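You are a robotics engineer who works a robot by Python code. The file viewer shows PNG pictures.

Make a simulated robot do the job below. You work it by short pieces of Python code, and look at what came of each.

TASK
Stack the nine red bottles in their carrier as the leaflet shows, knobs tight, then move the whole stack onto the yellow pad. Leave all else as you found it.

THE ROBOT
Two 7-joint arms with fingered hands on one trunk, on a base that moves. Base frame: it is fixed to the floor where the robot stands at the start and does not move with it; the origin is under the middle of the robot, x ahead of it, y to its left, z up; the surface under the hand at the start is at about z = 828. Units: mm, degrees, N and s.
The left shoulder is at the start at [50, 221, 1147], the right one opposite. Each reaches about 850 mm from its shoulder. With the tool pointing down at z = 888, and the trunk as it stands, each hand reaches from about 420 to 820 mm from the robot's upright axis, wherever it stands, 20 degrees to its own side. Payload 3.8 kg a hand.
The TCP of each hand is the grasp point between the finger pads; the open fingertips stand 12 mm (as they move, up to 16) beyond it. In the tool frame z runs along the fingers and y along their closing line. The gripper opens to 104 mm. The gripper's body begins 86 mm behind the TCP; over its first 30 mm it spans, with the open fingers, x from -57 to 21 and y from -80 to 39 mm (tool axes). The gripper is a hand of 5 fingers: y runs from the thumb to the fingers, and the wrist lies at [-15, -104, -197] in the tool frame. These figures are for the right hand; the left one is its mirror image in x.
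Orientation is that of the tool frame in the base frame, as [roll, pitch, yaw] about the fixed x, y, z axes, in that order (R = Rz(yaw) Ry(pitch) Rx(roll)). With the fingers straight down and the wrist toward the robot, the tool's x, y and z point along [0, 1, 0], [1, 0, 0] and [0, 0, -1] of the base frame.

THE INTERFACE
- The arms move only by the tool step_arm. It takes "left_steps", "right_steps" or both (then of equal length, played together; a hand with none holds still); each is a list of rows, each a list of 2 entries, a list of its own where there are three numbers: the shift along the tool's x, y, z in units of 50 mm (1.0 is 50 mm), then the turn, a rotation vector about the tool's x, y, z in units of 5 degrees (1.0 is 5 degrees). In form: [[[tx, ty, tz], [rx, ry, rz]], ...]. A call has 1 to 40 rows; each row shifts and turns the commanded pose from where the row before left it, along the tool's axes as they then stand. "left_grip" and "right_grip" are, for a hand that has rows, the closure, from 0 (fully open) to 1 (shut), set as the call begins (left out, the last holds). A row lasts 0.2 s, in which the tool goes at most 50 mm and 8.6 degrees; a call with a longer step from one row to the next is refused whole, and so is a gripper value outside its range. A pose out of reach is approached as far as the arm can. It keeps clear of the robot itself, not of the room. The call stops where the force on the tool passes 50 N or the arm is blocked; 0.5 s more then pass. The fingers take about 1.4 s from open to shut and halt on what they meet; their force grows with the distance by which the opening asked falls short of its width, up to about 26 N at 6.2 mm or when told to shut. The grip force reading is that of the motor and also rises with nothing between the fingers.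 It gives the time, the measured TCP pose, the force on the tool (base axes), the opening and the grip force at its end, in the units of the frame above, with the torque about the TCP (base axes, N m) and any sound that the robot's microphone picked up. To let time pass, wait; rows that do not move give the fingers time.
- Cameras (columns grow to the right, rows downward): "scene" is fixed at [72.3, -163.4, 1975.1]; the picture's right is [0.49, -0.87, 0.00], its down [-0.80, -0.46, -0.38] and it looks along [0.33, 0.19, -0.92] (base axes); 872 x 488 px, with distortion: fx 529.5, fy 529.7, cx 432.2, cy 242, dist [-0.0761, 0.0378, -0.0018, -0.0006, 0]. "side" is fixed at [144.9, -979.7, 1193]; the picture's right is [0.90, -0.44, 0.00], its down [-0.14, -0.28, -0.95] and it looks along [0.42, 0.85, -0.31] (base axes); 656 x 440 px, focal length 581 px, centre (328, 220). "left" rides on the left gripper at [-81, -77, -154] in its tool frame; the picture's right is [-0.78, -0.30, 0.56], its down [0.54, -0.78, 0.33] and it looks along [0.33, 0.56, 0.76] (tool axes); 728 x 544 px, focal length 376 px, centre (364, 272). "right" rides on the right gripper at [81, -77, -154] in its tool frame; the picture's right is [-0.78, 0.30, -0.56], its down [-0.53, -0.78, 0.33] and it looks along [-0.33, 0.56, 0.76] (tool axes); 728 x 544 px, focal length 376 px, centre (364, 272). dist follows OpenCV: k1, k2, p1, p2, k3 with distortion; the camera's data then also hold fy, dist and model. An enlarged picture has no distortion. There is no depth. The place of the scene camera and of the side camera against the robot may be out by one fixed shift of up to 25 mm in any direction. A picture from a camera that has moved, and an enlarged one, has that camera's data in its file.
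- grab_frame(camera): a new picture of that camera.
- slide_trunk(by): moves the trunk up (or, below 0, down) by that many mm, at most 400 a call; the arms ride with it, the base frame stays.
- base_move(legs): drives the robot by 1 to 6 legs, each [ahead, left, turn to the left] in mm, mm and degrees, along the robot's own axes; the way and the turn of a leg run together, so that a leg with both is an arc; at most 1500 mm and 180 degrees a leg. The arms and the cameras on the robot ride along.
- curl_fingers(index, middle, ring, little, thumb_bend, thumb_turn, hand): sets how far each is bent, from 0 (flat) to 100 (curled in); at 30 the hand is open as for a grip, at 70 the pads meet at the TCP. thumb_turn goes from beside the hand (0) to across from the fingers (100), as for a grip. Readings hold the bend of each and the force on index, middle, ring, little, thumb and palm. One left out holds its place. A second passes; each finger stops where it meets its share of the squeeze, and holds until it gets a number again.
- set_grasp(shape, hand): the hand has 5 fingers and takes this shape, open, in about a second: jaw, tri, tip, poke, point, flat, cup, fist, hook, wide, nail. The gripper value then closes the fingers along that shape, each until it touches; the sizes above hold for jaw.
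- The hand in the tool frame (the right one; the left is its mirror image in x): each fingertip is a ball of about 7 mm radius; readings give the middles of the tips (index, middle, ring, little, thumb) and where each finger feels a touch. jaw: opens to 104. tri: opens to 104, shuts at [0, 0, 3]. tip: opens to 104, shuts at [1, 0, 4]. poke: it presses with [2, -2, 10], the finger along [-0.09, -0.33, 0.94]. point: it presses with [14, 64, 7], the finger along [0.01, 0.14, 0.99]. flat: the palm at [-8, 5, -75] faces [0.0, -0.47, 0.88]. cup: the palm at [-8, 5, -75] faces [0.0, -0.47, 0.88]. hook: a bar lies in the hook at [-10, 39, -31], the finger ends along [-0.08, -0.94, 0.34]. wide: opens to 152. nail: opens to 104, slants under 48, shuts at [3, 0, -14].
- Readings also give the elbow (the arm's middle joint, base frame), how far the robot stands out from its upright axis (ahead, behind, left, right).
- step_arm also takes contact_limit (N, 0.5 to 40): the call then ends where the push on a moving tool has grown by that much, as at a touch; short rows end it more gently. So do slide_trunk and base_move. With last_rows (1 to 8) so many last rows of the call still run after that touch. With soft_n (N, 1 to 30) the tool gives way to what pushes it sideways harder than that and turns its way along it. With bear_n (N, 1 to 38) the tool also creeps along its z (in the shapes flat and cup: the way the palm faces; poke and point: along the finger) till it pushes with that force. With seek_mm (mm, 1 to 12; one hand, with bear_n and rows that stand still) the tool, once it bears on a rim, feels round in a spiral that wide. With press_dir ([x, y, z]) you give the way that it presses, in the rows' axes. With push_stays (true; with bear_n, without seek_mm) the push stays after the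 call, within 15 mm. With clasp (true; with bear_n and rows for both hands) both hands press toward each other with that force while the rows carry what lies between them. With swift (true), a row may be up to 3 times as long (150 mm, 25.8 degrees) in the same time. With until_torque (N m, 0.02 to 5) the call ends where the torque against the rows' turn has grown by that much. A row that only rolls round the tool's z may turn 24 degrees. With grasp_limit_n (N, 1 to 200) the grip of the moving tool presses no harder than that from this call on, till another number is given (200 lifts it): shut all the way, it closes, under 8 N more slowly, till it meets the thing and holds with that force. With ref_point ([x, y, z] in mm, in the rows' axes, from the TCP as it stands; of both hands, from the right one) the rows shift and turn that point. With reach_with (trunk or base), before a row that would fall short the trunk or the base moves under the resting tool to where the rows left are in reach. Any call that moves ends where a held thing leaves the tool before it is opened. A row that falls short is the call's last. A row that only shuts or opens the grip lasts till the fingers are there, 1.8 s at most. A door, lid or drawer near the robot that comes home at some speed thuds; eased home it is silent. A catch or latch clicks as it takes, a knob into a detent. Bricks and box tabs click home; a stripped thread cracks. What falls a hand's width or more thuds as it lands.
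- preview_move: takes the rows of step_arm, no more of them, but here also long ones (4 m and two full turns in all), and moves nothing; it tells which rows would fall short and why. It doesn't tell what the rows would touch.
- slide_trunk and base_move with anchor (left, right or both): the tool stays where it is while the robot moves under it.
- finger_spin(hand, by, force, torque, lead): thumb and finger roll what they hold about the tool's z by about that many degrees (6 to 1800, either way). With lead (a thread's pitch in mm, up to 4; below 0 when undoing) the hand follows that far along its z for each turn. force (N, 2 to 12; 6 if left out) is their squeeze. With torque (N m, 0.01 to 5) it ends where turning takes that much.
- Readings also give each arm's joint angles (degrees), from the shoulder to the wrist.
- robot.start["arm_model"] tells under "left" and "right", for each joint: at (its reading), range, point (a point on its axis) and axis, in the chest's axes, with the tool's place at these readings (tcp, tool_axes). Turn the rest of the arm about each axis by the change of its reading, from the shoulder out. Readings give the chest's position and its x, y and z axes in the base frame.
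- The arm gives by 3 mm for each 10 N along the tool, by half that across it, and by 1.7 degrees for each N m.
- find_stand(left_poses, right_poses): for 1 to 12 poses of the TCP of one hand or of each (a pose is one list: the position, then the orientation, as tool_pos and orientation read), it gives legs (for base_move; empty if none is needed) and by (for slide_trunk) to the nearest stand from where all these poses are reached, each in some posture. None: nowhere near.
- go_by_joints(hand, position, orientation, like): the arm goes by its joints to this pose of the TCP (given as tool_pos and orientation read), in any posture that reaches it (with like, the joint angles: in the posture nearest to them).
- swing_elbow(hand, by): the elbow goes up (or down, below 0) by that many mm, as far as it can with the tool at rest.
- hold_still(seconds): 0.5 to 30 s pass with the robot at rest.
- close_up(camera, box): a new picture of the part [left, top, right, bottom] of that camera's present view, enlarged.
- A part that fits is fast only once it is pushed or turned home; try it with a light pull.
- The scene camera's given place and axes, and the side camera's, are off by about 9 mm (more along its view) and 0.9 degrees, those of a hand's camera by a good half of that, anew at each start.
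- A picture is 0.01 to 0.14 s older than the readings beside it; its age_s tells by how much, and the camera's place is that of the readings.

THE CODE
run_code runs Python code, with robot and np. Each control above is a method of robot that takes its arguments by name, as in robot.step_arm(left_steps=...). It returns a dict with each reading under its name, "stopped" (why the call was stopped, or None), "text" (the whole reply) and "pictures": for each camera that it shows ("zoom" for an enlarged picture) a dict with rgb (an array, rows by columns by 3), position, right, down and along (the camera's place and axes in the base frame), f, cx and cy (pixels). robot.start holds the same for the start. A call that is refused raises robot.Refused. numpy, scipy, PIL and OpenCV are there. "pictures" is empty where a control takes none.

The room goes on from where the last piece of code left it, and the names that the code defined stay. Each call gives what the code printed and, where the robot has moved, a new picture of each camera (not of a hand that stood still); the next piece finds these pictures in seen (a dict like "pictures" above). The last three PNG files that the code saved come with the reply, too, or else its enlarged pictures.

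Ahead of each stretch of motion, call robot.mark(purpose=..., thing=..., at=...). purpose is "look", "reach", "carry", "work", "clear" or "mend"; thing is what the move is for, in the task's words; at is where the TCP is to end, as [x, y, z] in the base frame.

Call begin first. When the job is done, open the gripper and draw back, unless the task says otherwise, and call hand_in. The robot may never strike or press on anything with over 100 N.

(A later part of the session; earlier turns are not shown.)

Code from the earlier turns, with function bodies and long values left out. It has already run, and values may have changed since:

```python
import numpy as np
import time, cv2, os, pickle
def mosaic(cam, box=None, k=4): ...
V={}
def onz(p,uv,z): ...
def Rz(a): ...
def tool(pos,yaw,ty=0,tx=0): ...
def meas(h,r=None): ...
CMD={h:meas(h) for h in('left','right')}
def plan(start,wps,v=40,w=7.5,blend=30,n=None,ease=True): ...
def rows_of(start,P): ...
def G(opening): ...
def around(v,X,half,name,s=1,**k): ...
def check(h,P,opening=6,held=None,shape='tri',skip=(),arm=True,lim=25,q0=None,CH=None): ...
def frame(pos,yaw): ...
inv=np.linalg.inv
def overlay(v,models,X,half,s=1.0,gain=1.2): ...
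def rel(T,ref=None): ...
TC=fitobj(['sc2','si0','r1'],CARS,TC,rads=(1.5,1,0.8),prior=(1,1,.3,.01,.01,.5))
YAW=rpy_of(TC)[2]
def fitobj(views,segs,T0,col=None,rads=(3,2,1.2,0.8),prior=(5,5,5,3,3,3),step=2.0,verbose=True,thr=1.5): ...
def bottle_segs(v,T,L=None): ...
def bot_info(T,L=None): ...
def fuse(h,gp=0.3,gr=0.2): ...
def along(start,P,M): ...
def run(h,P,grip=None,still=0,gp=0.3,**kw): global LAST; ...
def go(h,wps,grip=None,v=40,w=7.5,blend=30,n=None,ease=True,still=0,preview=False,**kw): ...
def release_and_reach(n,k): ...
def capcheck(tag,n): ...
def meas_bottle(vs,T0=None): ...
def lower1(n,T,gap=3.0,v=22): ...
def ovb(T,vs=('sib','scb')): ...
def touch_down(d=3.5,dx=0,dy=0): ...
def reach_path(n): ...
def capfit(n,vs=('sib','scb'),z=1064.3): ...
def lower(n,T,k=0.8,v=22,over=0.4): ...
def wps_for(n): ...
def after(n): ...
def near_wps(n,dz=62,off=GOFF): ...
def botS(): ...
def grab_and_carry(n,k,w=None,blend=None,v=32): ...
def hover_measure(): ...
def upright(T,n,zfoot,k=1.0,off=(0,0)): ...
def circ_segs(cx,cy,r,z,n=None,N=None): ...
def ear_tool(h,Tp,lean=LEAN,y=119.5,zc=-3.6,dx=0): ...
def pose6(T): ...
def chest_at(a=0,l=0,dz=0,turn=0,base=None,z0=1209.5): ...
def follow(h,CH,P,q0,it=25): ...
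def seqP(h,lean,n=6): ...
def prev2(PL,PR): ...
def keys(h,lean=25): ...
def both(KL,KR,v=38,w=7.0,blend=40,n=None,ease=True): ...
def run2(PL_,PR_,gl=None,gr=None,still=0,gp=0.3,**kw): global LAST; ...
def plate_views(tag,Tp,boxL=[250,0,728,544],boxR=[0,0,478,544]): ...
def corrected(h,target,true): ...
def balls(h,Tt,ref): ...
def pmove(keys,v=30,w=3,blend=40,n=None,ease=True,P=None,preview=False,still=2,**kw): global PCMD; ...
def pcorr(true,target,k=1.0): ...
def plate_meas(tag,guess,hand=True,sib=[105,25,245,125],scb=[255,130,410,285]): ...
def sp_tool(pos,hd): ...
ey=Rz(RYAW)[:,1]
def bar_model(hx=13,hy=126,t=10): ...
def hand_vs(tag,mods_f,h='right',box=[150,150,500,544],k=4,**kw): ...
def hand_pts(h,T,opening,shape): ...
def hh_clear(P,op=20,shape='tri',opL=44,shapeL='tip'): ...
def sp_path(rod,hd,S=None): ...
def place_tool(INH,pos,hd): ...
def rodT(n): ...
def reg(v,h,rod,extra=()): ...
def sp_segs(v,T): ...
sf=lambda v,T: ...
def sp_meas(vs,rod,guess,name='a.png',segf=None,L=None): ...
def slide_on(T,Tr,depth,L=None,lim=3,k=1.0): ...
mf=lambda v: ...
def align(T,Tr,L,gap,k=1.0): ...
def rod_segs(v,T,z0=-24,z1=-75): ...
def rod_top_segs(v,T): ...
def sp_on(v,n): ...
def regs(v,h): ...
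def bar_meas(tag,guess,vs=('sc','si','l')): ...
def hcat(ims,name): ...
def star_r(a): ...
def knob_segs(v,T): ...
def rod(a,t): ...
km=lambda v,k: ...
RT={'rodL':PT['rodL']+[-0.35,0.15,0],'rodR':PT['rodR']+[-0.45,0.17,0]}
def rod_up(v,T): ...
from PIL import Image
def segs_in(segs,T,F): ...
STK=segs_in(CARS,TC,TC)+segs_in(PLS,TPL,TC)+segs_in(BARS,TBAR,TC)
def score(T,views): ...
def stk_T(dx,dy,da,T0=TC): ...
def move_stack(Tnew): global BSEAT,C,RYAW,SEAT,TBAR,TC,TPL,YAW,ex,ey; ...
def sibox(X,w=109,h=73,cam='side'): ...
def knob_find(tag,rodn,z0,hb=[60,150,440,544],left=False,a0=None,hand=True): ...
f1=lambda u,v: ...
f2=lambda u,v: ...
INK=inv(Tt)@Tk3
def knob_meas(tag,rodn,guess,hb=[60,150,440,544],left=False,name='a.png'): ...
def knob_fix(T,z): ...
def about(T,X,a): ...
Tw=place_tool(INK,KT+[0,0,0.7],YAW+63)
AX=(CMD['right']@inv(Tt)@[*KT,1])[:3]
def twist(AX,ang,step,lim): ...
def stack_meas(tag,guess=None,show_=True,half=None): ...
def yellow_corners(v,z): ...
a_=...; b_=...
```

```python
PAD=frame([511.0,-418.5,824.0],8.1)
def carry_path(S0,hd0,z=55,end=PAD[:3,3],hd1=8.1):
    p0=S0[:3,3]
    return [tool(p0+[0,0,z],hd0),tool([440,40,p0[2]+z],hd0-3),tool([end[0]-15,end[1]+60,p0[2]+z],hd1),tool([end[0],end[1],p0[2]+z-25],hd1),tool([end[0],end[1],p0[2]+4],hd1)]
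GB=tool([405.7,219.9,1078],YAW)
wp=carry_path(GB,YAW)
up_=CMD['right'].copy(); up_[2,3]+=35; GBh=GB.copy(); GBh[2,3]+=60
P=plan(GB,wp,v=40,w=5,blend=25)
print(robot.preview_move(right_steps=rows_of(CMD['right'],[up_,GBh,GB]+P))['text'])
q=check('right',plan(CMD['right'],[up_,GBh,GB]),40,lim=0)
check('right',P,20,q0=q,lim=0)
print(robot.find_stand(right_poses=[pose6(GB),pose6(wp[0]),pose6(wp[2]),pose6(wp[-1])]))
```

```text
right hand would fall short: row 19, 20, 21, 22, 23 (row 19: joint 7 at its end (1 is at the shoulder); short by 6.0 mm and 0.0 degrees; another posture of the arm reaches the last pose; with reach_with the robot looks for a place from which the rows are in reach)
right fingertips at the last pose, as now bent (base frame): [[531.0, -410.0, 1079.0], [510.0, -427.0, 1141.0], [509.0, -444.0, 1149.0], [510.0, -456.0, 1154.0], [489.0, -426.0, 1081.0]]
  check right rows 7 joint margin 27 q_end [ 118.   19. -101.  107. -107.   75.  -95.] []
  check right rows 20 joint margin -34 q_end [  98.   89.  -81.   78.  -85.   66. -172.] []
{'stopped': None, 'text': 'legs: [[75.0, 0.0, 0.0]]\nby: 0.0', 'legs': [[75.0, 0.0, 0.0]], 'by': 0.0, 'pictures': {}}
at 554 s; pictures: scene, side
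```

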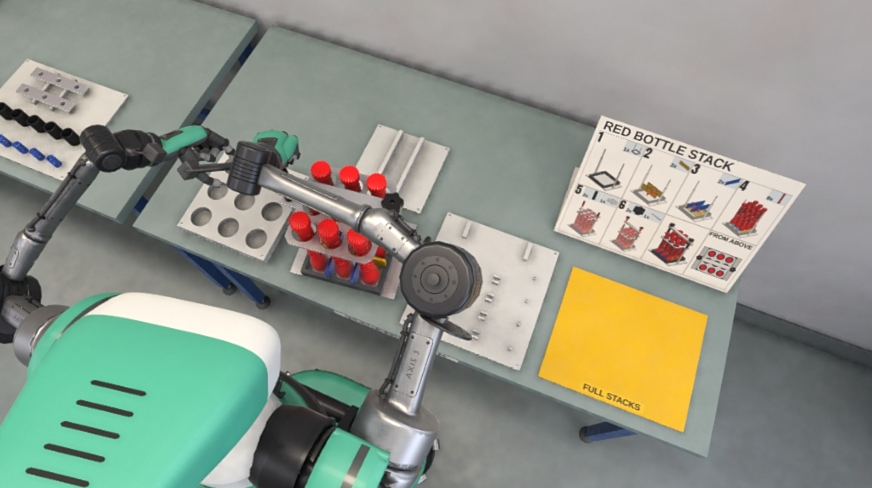

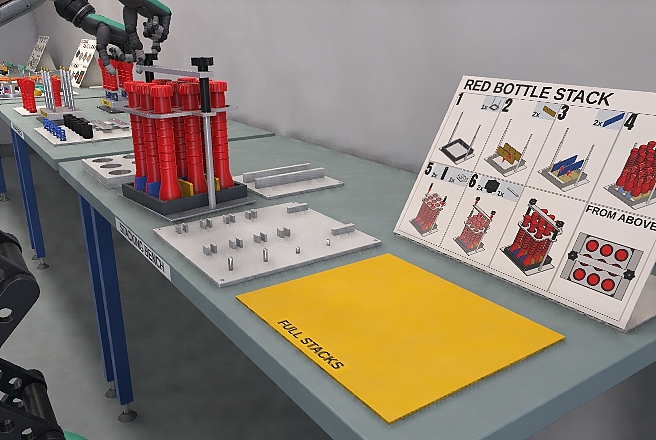

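```python
TLp=CMD['left'].copy(); TLp[:3,3]+=Rz(7.3)@[0,105,15]
P=plan(CMD['left'],[TLp],v=35,w=5)
pv=robot.preview_move(left_steps=rows_of(CMD['left'],P))['text'].split('\n')[0]; print(pv)
if pv.startswith('every row'):
    robot.mark(purpose='clear',thing='carrier',at=TLp[:3,3].round(1).tolist())
    r=run('left',P)
    print(r['right_torque'],r['right_ft_force'],hh_clear([about(CMD['right'],AX,-30)],34,'tip'))
    robot.mark(purpose='work',thing='second knob',at=Tw[:3,3].round(1).tolist())
    r=twist(AX,-24,3,0.28)
    T,Tt=knob_find('K2g','rodL',-16.5,hb=[60,150,500,544],left=False)
    Ts=stack_meas('98')
```

```text
every row is in reach
 t 555.8 left [331.2, 551.0, 1089.3] meas-cmd [ 0.05  0.05 -0.3 ] F [-0.3, 0.0, 0.3] M [0.0, 0.02, -0.01] gap 42.8 ff [0.0, 0.0, 0.0, 0.0, 0.0, 0.0] q [-8, 65, 40, 111, 90, -80, 17] []
[0.06, 0.04, 0.75] [-2.2, 0.1, 0.0] 71
t 558.3 stopped: None
  right [380.7, 329.7, 1112.1] [178.5, -0.5, 100.2] F [4.3, 5.6, 0.2] M [0.13, -0.1, 0.94] gap 27.9 gf 26.2 ff [41.2, 0.0, 0.0, 0.0, 33.9, 0.1] q [118.6, -3.2, -95.1, 86.8, -104.4, 82.9, -90.5]
   ["right joints allow a turn about the tool's z of: [50.0, -60.0]"]
turned -22.5 [[5.9, 20.3, 3.6], [-8.6, -1.9, -57.9], [-25.1, -5.2, -66.1], [-37.2, -6.2, -70.7], [-11.3, -21.3, 1.6]] [[4.1, 18.6, 4.4], None, None, None, [-8.7, -18.0, 1.2]]
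  view rK2g vd [-2.66 -2.07  0.77 -0.09  0.09 -0.16] n 646 med 0.34
  view rK2g vd [-1.48  0.11 -0.29 -0.05  0.1   0.17] n 897 med 0.32
  fit ['rK2g n=40 med=0.25', 'siK2g n=85 med=0.27'] d [-0.15  0.45  1.16 -1.14  0.62 -1.29]
bottom [ -0.43   0.06 -16.83] gap to bar -0.40 angles [-0.39  1.24 28.71] tool [  3.48   1.07   5.5  178.7   -0.52  85.69]
  fit ['sc98 n=1466 med=0.25', 'si98 n=1833 med=0.17'] d [ 2.49 -1.59  0.19 -0.01 -0.05 -1.16]
stack vs model [ 2.   -2.17  0.19 -0.02 -0.04 -1.16] [408.7  218.46 853.51]
at 558 s; pictures: scene, right, left, side, a.png, b.png
```

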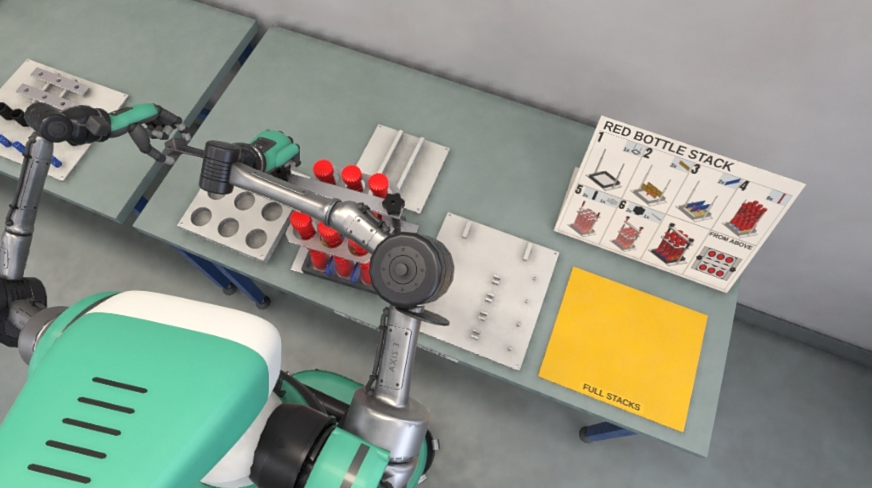

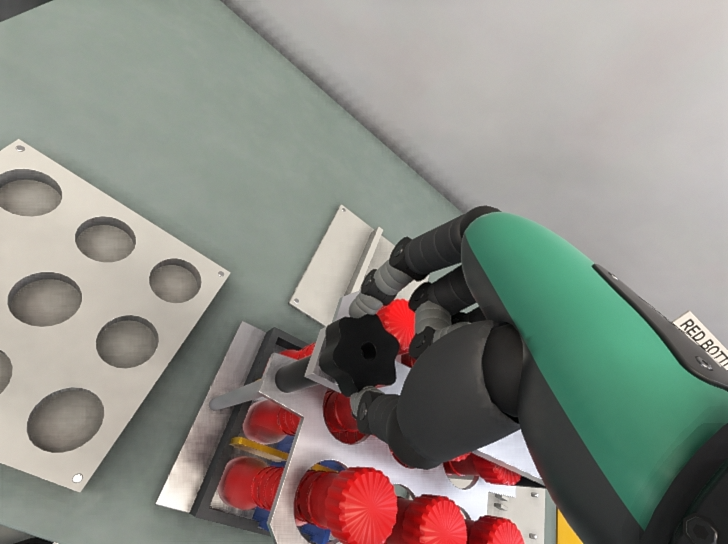

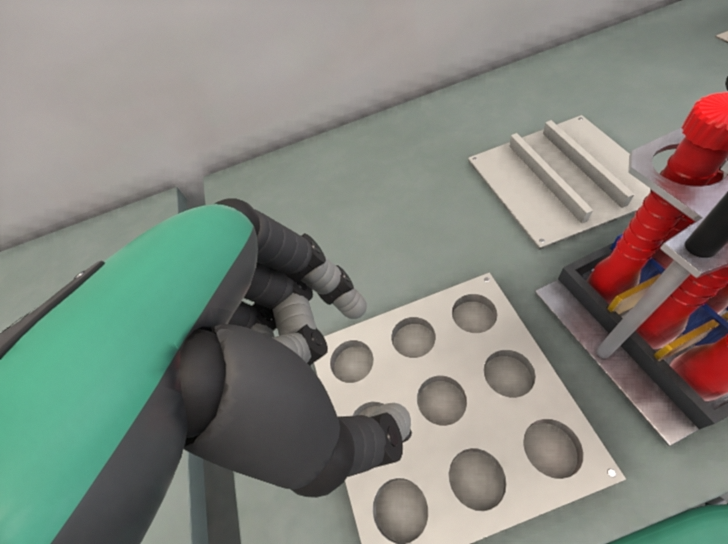

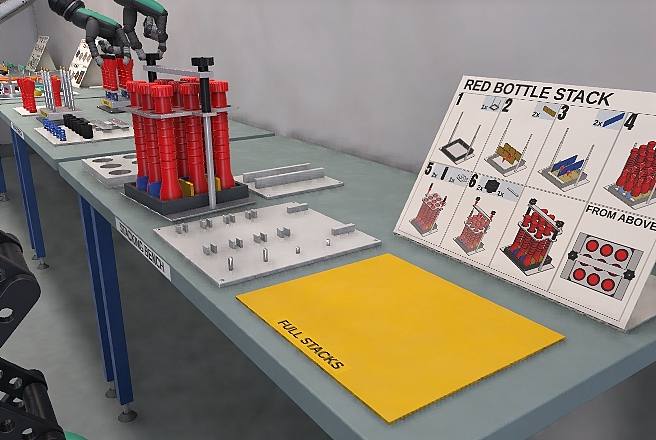

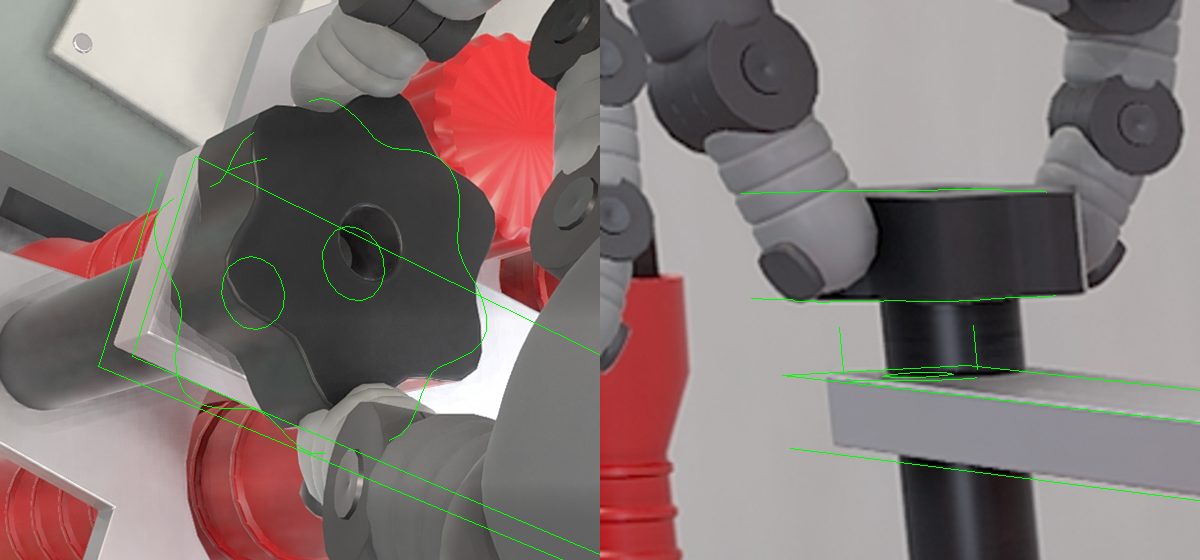

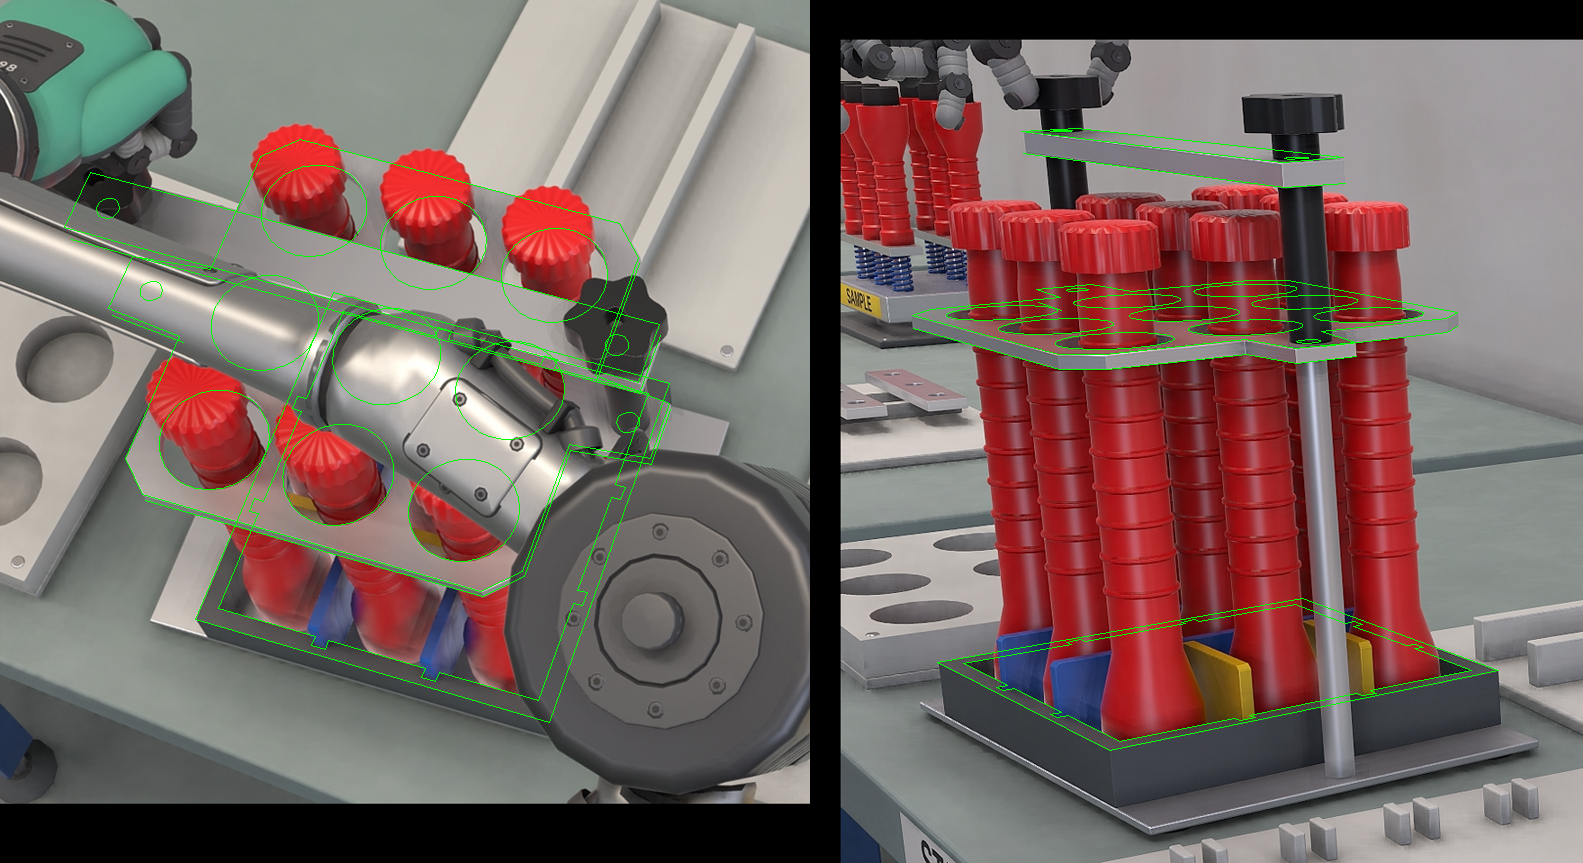

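```python
move_stack(Ts)
robot.mark(purpose='clear',thing='second knob',at=(CMD['right'][:3,3]+[0,0,30]).round(1).tolist())
CMD['right']=meas('right')
S0=CMD['right'].copy()
KT1=np.r_[RT['rodR'][:2]+[0.3,0.4],1114.8]
H1=YAW+50.5-30-5
Tw=place_tool(INK,KT1+[0,0,0.5],H1)
u1=S0.copy(); u1[2,3]+=34
hv=Tw.copy(); hv[2,3]+=24; hv2=Tw.copy(); hv2[2,3]+=36; hv2[:3,3]+=12*ey
P=plan(S0,[u1,hv2,hv],v=40,w=7,blend=14)
check('right',P,50,shape='tip'); print(hh_clear(P,50,'tip'))
pv=robot.preview_move(right_steps=rows_of(S0,P+[Tw]+[about(Tw,KT1,-a) for a in range(10,100,10)]))['text'].split('\n')[0]; print(pv)
if pv.startswith('every row'):
    r=run('right',[],grip=G(50),still=1)
    print(r['right_fingertips'],r.get('right_touch'))
    CMD['right']=S0.copy()
    robot.mark(purpose='reach',thing='first knob',at=Tw[:3,3].round(1).tolist())
    r=run('right',P)
    Ts=stack_meas('99',show_=False); move_stack(Ts)
    T,Tt=knob_find('K1e','rodR',-16.5,hb=[60,150,500,544])
```

```text
stack now [408.7  218.46 853.31] yaw 13.49 {'rodL': array([ 381.18,  327.79, 1106.27]), 'rodR': array([ 434.79,  108.26, 1106.25])}
  check right rows 9 joint margin 20 q_end [ 117.   45.  -93.  116. -100.   70. -126.] [((11.8, 8.0), ('thumb', 'k1')), ((14.1, 8.0), ('fingers', 'k1')), ((24.8, 0.0), ('fingers', 'rodLup'))]
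79
every row is in reach
 t 561.0 right [380.9, 329.4, 1112.3] meas-cmd [ 0.2 -0.3  0.2] F [-0.8, 0.4, 0.2] M [0.02, 0.0, -0.01] gap 51.1 ff [0.1, 0.0, 0.1, 0.0, 0.0, 0.1] q [118, -2, -95, 88, -105, 81, -92] ["right hand out of reach, approached as far as the arm can: row 1 (row 1: the arm can't take that pose from this posture; short by 0.0 mm and 4.0 degrees)"]
[[0.1, 32.5, 3.6], [-9.0, -4.1, -48.0], [-25.3, -6.4, -57.6], [-37.3, -8.7, -64.4], [-1.4, -34.1, 3.3]] None
 t 563.4 right [443.6, 108.6, 1134.3] meas-cmd [ 7.46  0.05 -1.09] F [0.0, -0.1, 1.0] M [-0.02, 0.04, -0.03] gap 50.6 ff [0.0, 0.1, 0.1, 0.0, 0.1, 0.0] q [111, 45, -87, 114, -102, 71, -131] []
   !! far from the commanded pose
  fit ['sc99 n=1733 med=0.23', 'si99 n=1853 med=0.17'] d [ 0.05 -0.03  0.14 -0.    0.01 -0.04]
stack vs model [ 0.04 -0.04  0.14 -0.    0.01 -0.04] [408.75 218.43 853.45]
stack now [408.75 218.43 853.31] yaw 13.45 {'rodL': array([ 381.3 ,  327.77, 1106.27]), 'rodR': array([ 434.76,  108.21, 1106.25])}
  view rK1e vd [-0.68 -1.46 -0.16 -0.04 -0.27  0.15] n 1079 med 0.16
  view rK1e vd [-0.67 -1.46 -0.16 -0.04 -0.27  0.15] n 1076 med 0.16
  fit ['rK1e n=86 med=0.07', 'siK1e n=98 med=0.19'] d [ 0.07  0.34  0.13 -0.1   0.09  0.88]
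bottom [  0.1    0.28 -16.37] gap to bar 0.04 angles [ 0.04  0.13 50.88] tool [  7.66  -0.99  27.75 177.73  -0.36 108.26]
at 563 s; pictures: scene, right, side, a.png
```

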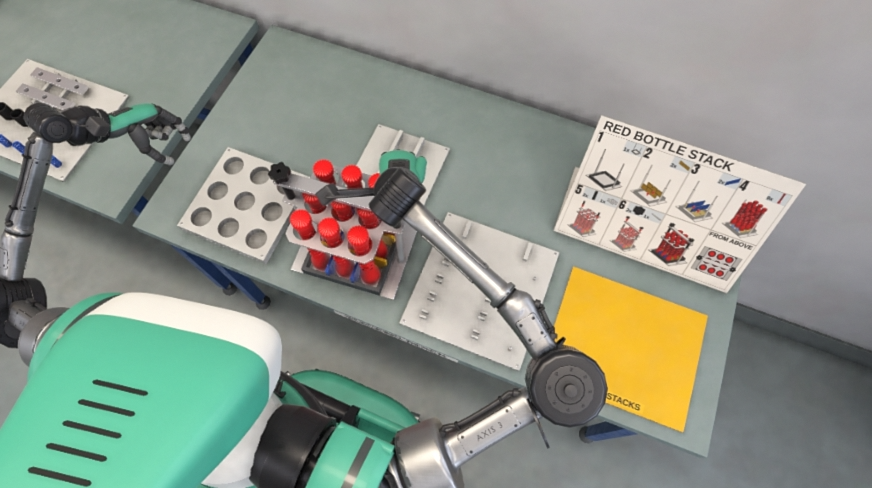

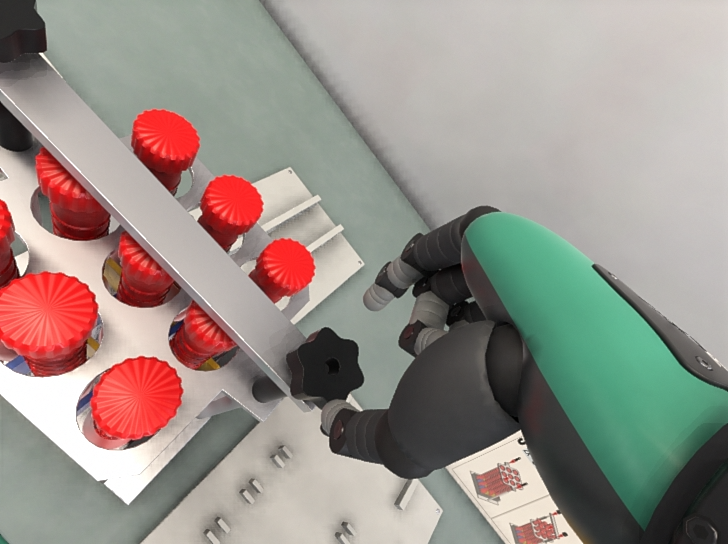

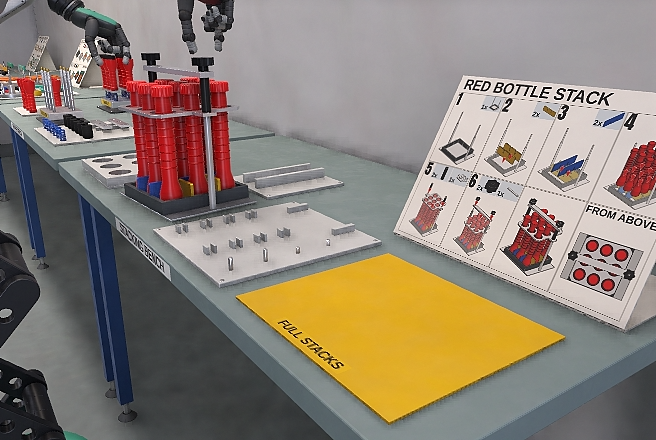

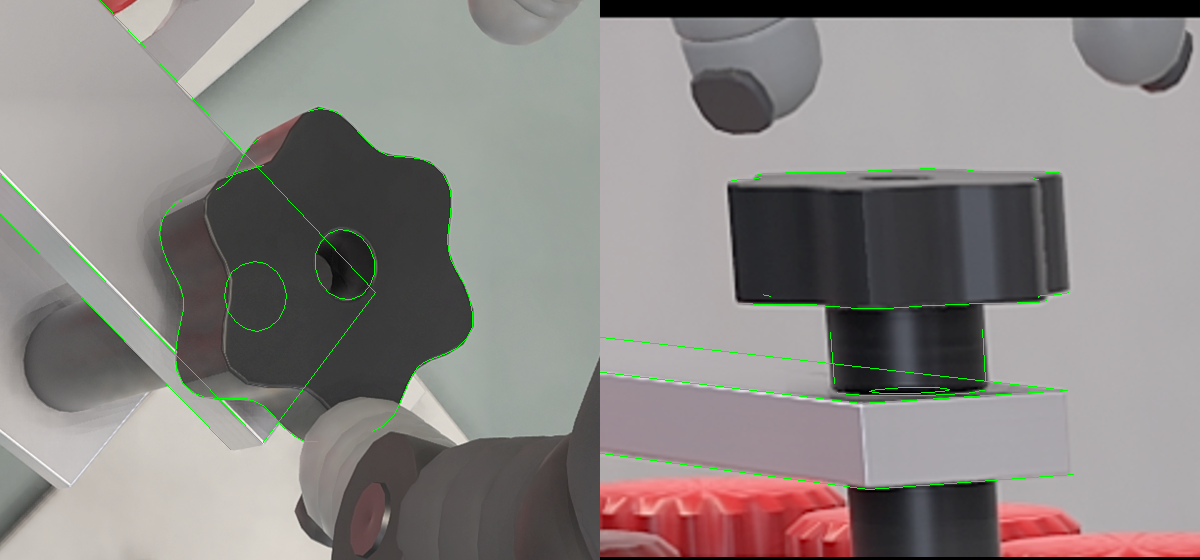

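```python
KT1=T[:3,3].copy(); H1=YAW+50.9-30-4
Tw=place_tool(INK,KT1+[0,0,0.5],H1)
Tg=corrected('right',Tw,Tt); m1=Tg.copy(); m1[2,3]+=14
r=go('right',[m1,Tg],v=12,w=3,blend=5)
T,Tt=knob_find('K1f','rodR',-16.5,hb=[60,150,500,544],a0=50.9)
print(rel(Tt,Tw)); print(balls('right',Tt,frame(KT1,YAW+20.9)))
```

```text
t 564.5 right [436.2, 107.3, 1112.0] meas-cmd [-0.86 -0.73  0.23] F [0.4, -0.6, -0.5] M [0.0, 0.0, 0.02] gap 50.6 ff [0.1, 0.0, 0.1, 0.1, 0.1, 0.0] q [110, 46, -89, 116, -104, 71, -128] []
  view rK1f vd [-1.    0.03 -0.91  0.01 -0.33  0.13] n 1118 med 0.14
  view rK1f vd [-1.    0.03 -0.91  0.01 -0.33  0.13] n 1124 med 0.14
  fit ['rK1f n=88 med=0.08', 'siK1f n=97 med=0.17'] d [ 0.07  0.24  0.16 -0.14  0.08 -0.2 ]
bottom [  0.07   0.16 -16.34] gap to bar 0.06 angles [ 0.    0.16 50.7 ] tool [  0.91   0.07   6.15 178.59  -0.3  106.7 ]
[ 0.17 -0.19 -0.93  0.   -0.11  0.19]
[[ 33.12  -2.77  -5.28]
 [-31.84   1.4   -6.28]]
at 565 s; pictures: scene, right, side, a.png
```

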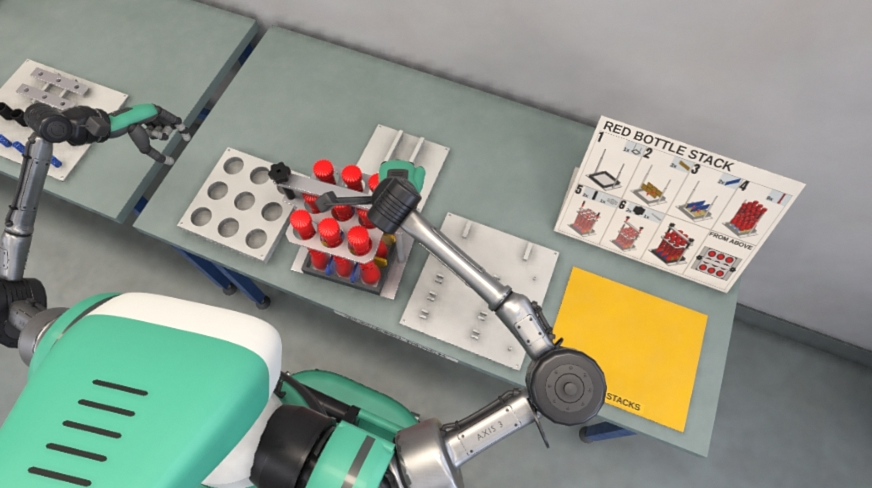

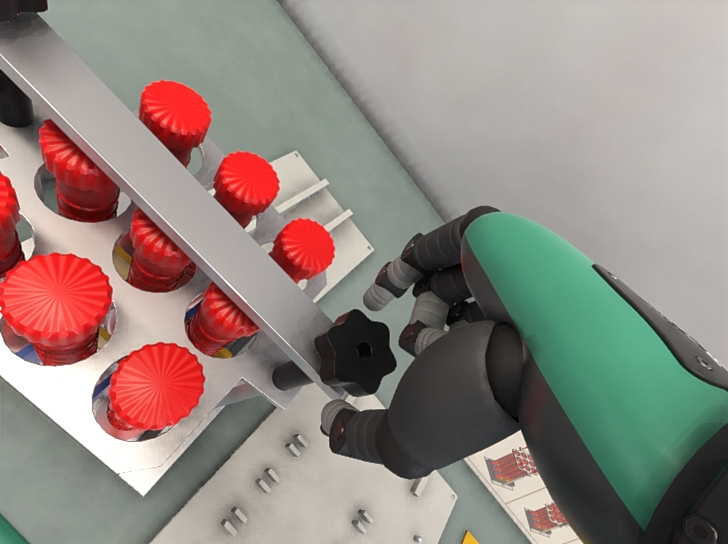

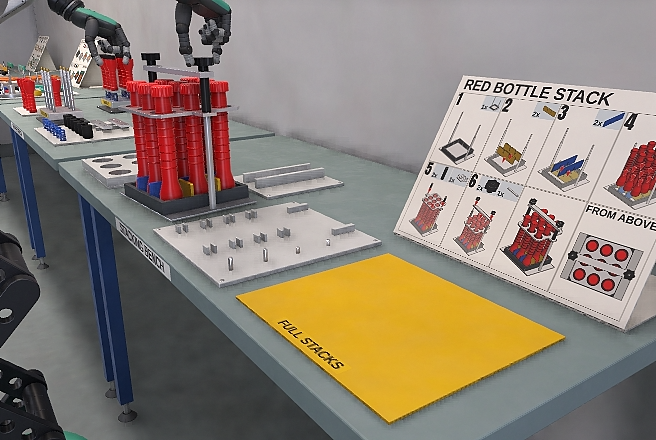

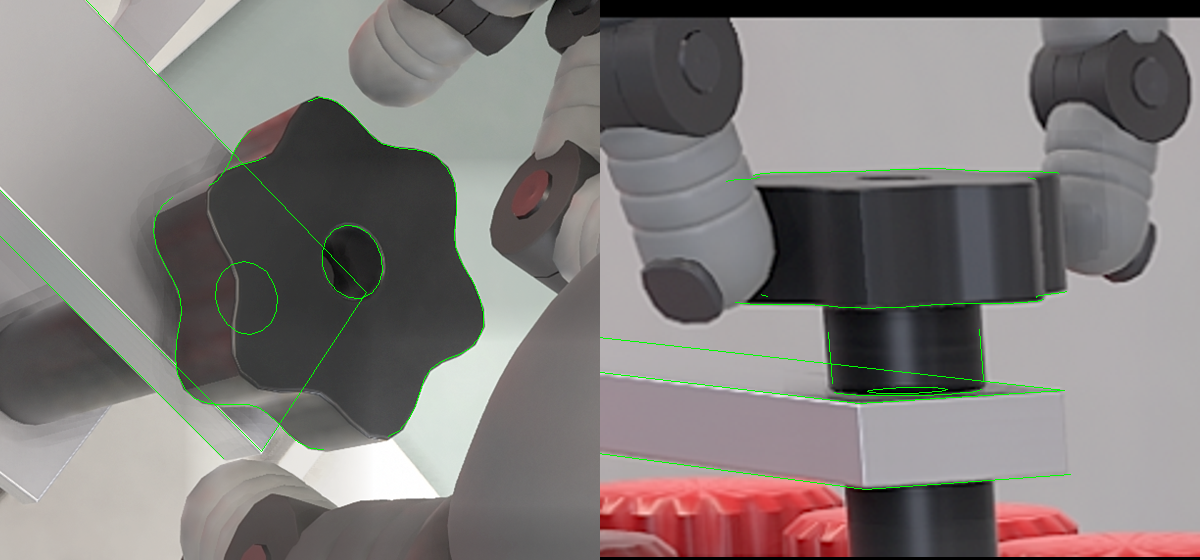

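```python
robot.mark(purpose='work',thing='first knob',at=Tw[:3,3].round(1).tolist())
r=run('right',[],grip=1.0,still=1,grasp_limit_n=200)
print(r['right_fingertips'],r.get('right_touch'))
AX=(CMD['right']@inv(Tt)@[*KT1,1])[:3]
if min(r['right_finger forces'][0],r['right_finger forces'][4])>12:
    r=twist(AX,-63,3.5,0.82)
    Ts=stack_meas('100',show_=False); move_stack(Ts)
    T,Tt=knob_find('K1g','rodR',-16.5,hb=[60,150,500,544])
```

```text
t 565.8 right [437.1, 107.4, 1112.4] meas-cmd [ 0.3  -0.41  0.56] F [2.0, -2.7, -0.1] M [0.01, -0.01, -0.06] gap 33.4 ff [15.7, 0.0, 0.1, 0.0, 16.1, 0.0] q [110, 46, -89, 116, -104, 71, -128] []
[[1.8, 20.8, 3.5], [-8.6, -3.0, -50.2], [-24.7, -6.8, -57.3], [-36.0, -8.6, -64.5], [-0.4, -24.9, 2.3]] [[0.9, 17.3, 4.5], None, None, None, [1.7, -18.9, 3.1]]
t 572.3 stopped: None
  right [437.9, 109.2, 1112.0] [179.0, -0.4, 58.2] F [2.7, 1.7, 1.5] M [0.02, -0.03, 0.76] gap 26.9 gf 26.7 ff [33.8, 0.1, 0.0, 0.1, 31.2, 0.0] q [118.9, 23.8, -98.9, 104.8, -102.4, 102.7, -64.9]
   ["right joints allow a turn about the tool's z of: [270.0, -90.0]"]
turned -61.9 [[3.5, 19.7, 4.1], [-9.1, -1.5, -58.8], [-24.6, -4.4, -64.9], [-36.6, -4.4, -69.3], [-8.5, -22.7, 2.3]] [[1.1, 18.1, 3.6], None, None, None, [-5.8, -18.9, 2.4]]
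  fit ['sc100 n=1416 med=0.20', 'si100 n=1845 med=0.17'] d [ 0.03  0.02  0.12  0.   -0.02 -0.04]
stack vs model [ 0.04  0.01  0.12 -0.   -0.02 -0.04] [408.79 218.45 853.43]
stack now [408.79 218.45 853.31] yaw 13.41 {'rodL': array([ 381.42,  327.81, 1106.27]), 'rodR': array([ 434.71,  108.22, 1106.25])}
  view rK1g vd [-0.1  -1.06 -0.47 -0.02  0.04  0.02] n 647 med 0.22
  view rK1g vd [-0.11 -1.03 -0.5  -0.03  0.04  0.02] n 645 med 0.21
  fit ['rK1g n=87 med=0.07', 'siK1g n=97 med=0.13'] d [ 0.27  0.15 -0.06 -0.11  0.06 -2.13]
bottom [  0.26   0.04 -16.56] gap to bar -0.15 angles [-0.07  0.1  12.87] tool [  2.26   0.14   5.44 178.98  -0.37  44.73]
at 572 s; pictures: scene, right, side, a.png
```

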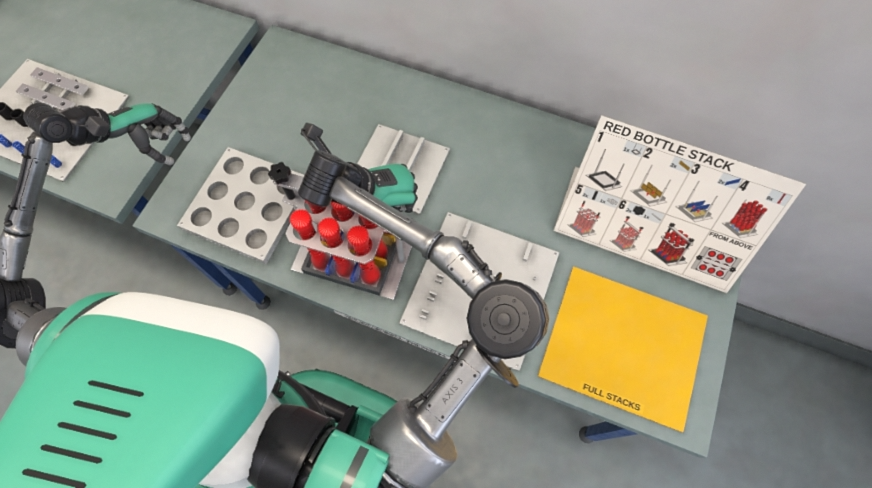

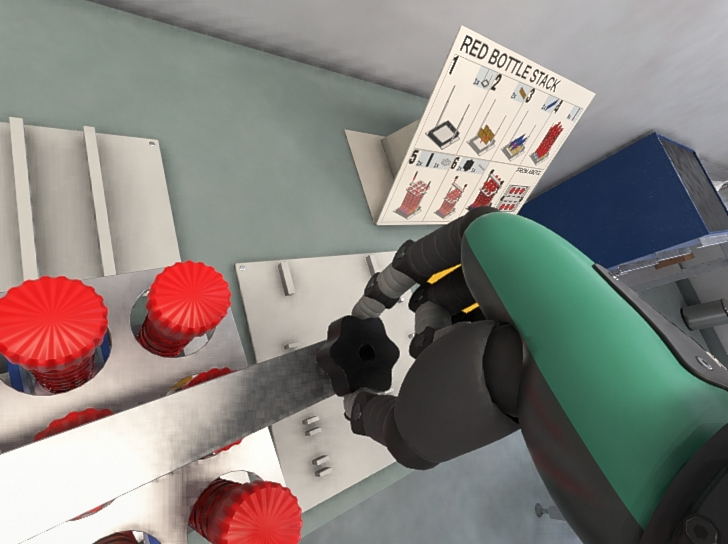

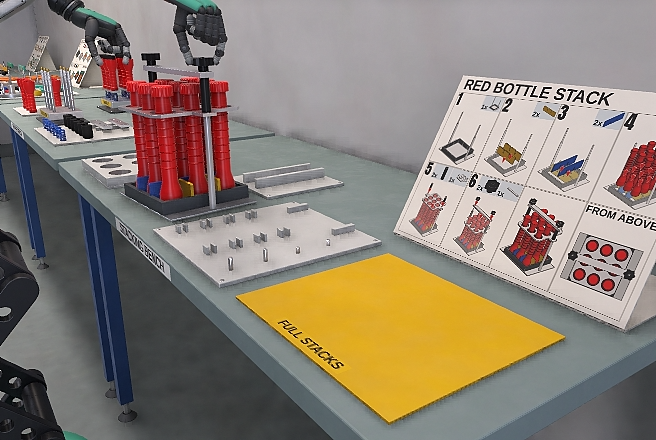

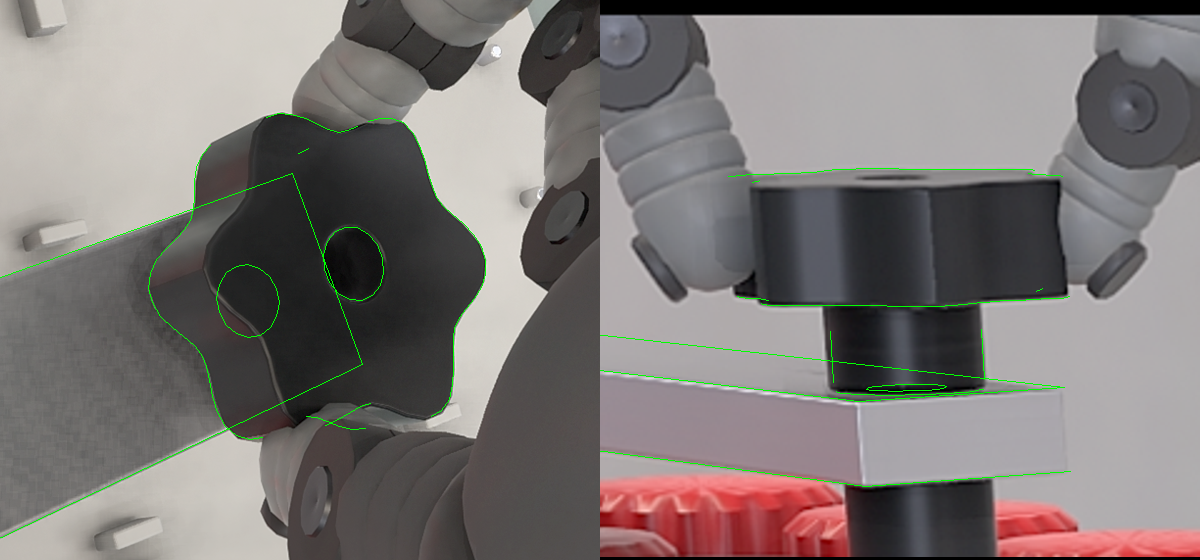

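```python
r=twist(AX,-17.5,3.5,0.2)
Ts=stack_meas('101',show_=False); move_stack(Ts)
T,Tt=knob_find('K1h','rodR',-16.5,hb=[60,150,500,544])
```

```text
t 574.8 stopped: stopped in row 5 (right hand): the torque grew by the amount asked; the commanded pose is now the measured one
  right [438.5, 108.1, 1111.2] [178.4, -0.5, 43.3] F [1.4, 1.4, 0.8] M [0.02, -0.06, 0.74] gap 26.3 gf 25.5 ff [35.5, 0.0, 0.1, 0.0, 34.5, 0.0] q [126.4, 16.8, -107.3, 98.1, -91.2, 103.4, -52.7]
   ["right joints allow a turn about the tool's z of: [250.0, -110.0]", 'stopped in row 5 (right hand): the torque grew by the amount asked; the commanded pose is now the measured one']
turned -13.8 [[4.8, 19.1, 3.7], [-9.1, -1.5, -58.8], [-24.6, -4.4, -64.9], [-36.6, -4.4, -69.3], [-14.9, -21.8, 0.2]] [[2.8, 16.7, 3.6], None, None, None, [-10.5, -19.1, 1.0]]
  fit ['sc101 n=1530 med=0.22', 'si101 n=1869 med=0.17'] d [-0.42 -0.45  0.12  0.   -0.01 -0.49]
stack vs model [-0.51 -0.34  0.12 -0.   -0.01 -0.49] [408.37 218.01 853.43]
stack now [408.37 218.01 853.31] yaw 12.92 {'rodL': array([ 381.94,  327.6 , 1106.27]), 'rodR': array([ 433.34,  107.55, 1106.25])}
  view rK1h vd [ 0.18 -0.61 -0.26 -0.01  0.04  0.03] n 818 med 0.21
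  view rK1h vd [ 0.17 -0.62 -0.29 -0.01  0.04  0.03] n 820 med 0.21
  fit ['rK1h n=83 med=0.09', 'siK1h n=96 med=0.16'] d [ 0.23  0.09 -0.1  -0.06  0.07 -0.49]
bottom [  0.21   0.02 -16.6 ] gap to bar -0.19 angles [-0.03  0.09  9.51] tool [  4.4    0.64   5.7  178.5   -0.44  30.45]
at 575 s; pictures: scene, right, side, a.png
```

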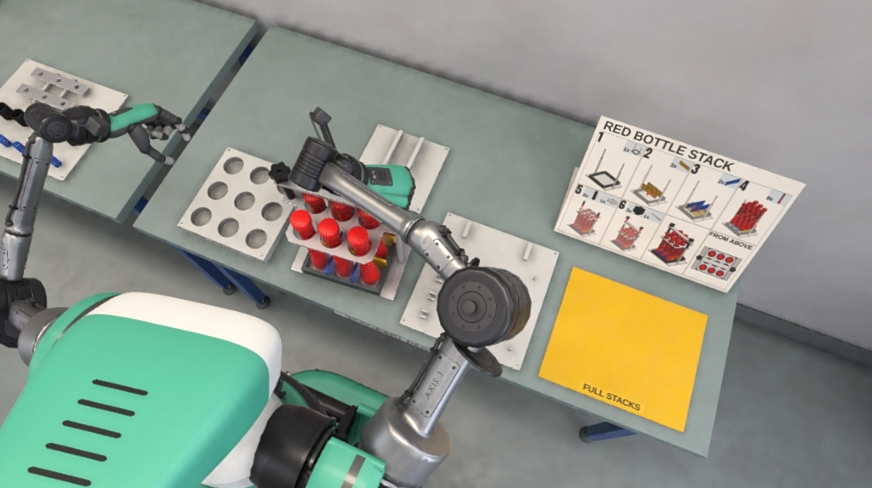

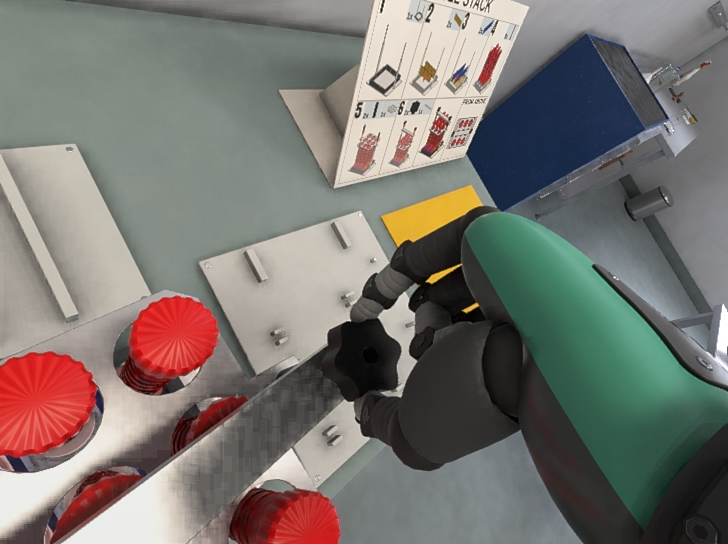

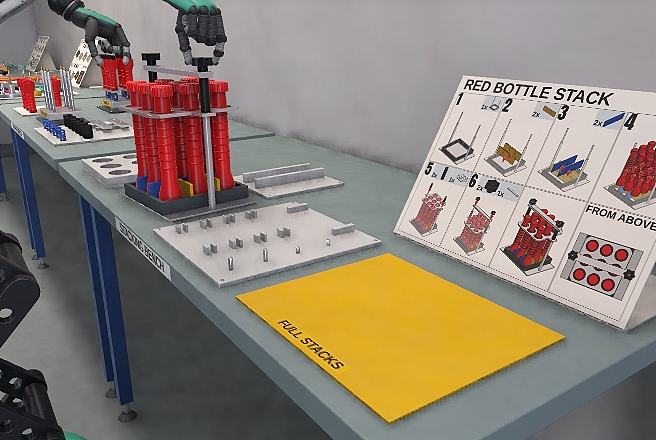

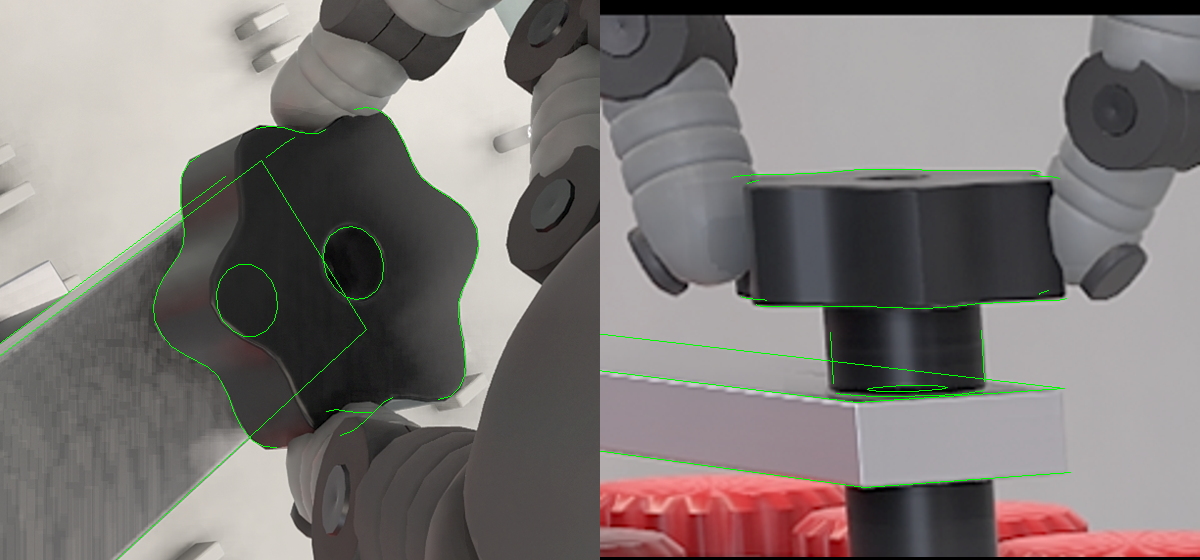

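```python
V['scF']=mosaic('scene',[480,380,760,488],3); V['scB']=mosaic('scene',[150,240,460,488],2)
Image.fromarray(V['scF']['rgb']).save('a.png'); Image.fromarray(V['scB']['rgb']).save('b.png')
V['rF']=mosaic('right',[440,0,728,300],3); Image.fromarray(V['rF']['rgb']).save('c.png')
print(V['scF']['rgb'].shape,V['scB']['rgb'].shape,LAST['stands out'],LAST['robot x, y, heading'])
```

```text
(498, 891, 3) (512, 885, 3) [515.0, 350.0, 556.0, 343.0] [-42.7, 98.4, 7.4]
at 575 s; pictures: a.png, b.png, c.png
```

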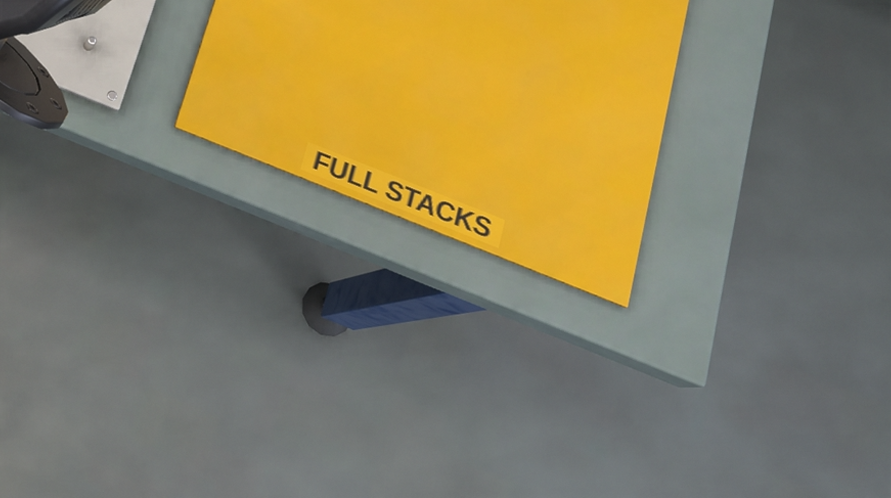

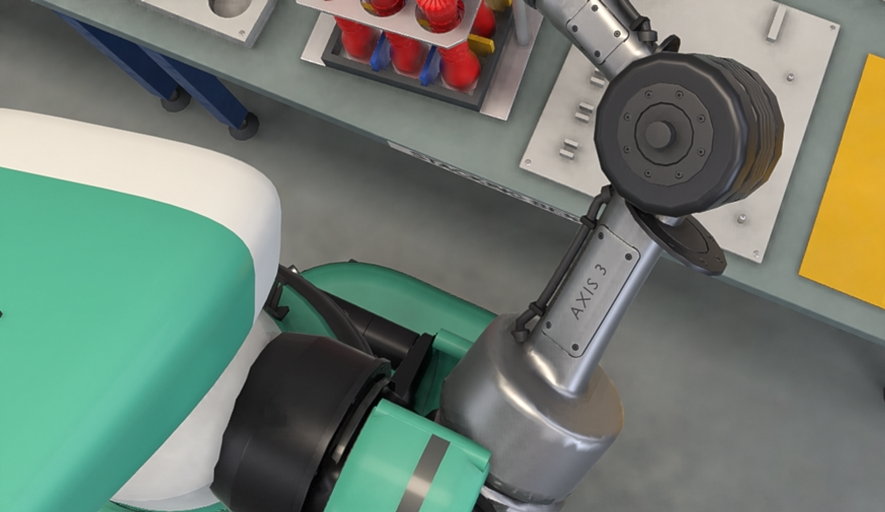

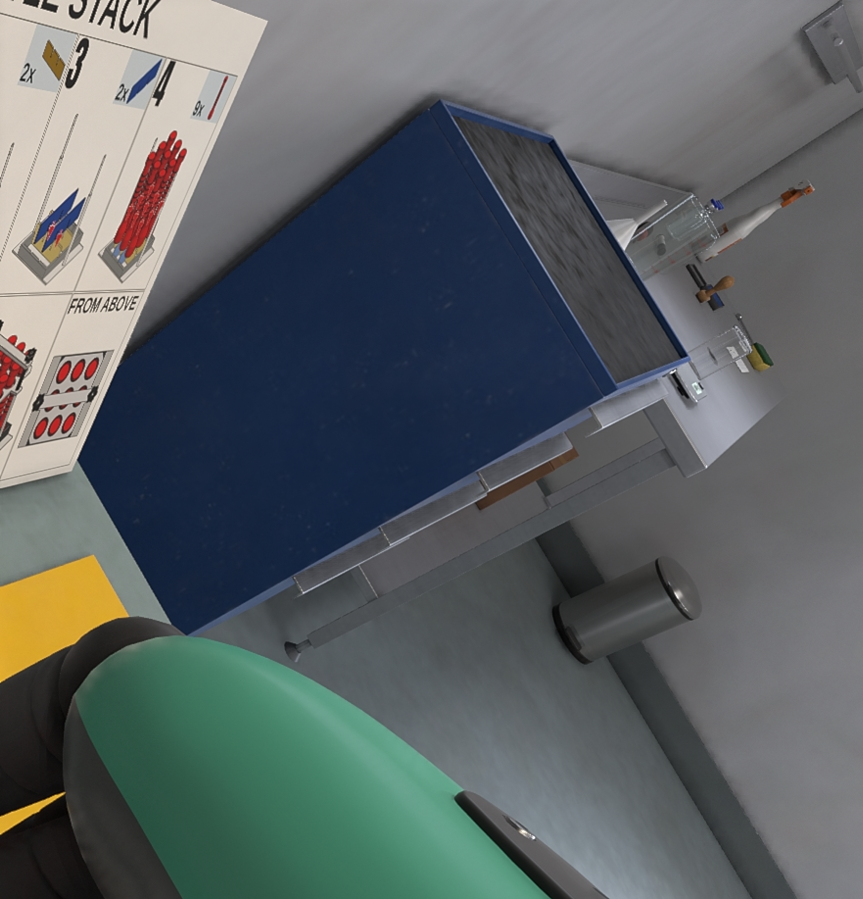

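```python
BF=frame([-42.7,98.4,0],7.4); relb=lambda X:(inv(BF)@[*X,1])[:3].round()
print('leg foot',relb(onz(V['scF'],(328,308),10)),'left leg',relb(onz(V['scB'],(243,126),10)))
print('edge',relb(onz(V['scF'],(706,387),820)),relb(onz(V['scF'],(62,125),820)))
for z in(100,200,300): print('base front',z,relb(onz(V['scB'],(420,280),z)),relb(onz(V['scB'],(490,312),z)))
print('pad',relb(PAD[:3,3]),'stack',relb(TC[:3,3]))
for v in ['r91','r92']: print(v)
V['sd']=mosaic('side',[0,150,300,440],2); Image.fromarray(V['sd']['rgb']).save('a.png')
```

```text
leg foot [ 399. -752.   10.] left leg [381. 543.  10.]
edge [ 322. -805.  820.] [ 317. -353.  820.]
base front 100 [245.  84. 100.] [244. -49. 100.]
base front 200 [237.  64. 200.] [236. -62. 200.]
base front 300 [229.  44. 300.] [227. -75. 300.]
pad [ 483. -584.  824.] stack [463.  61. 853.]
r91
r92
at 575 s; pictures: a.png
```

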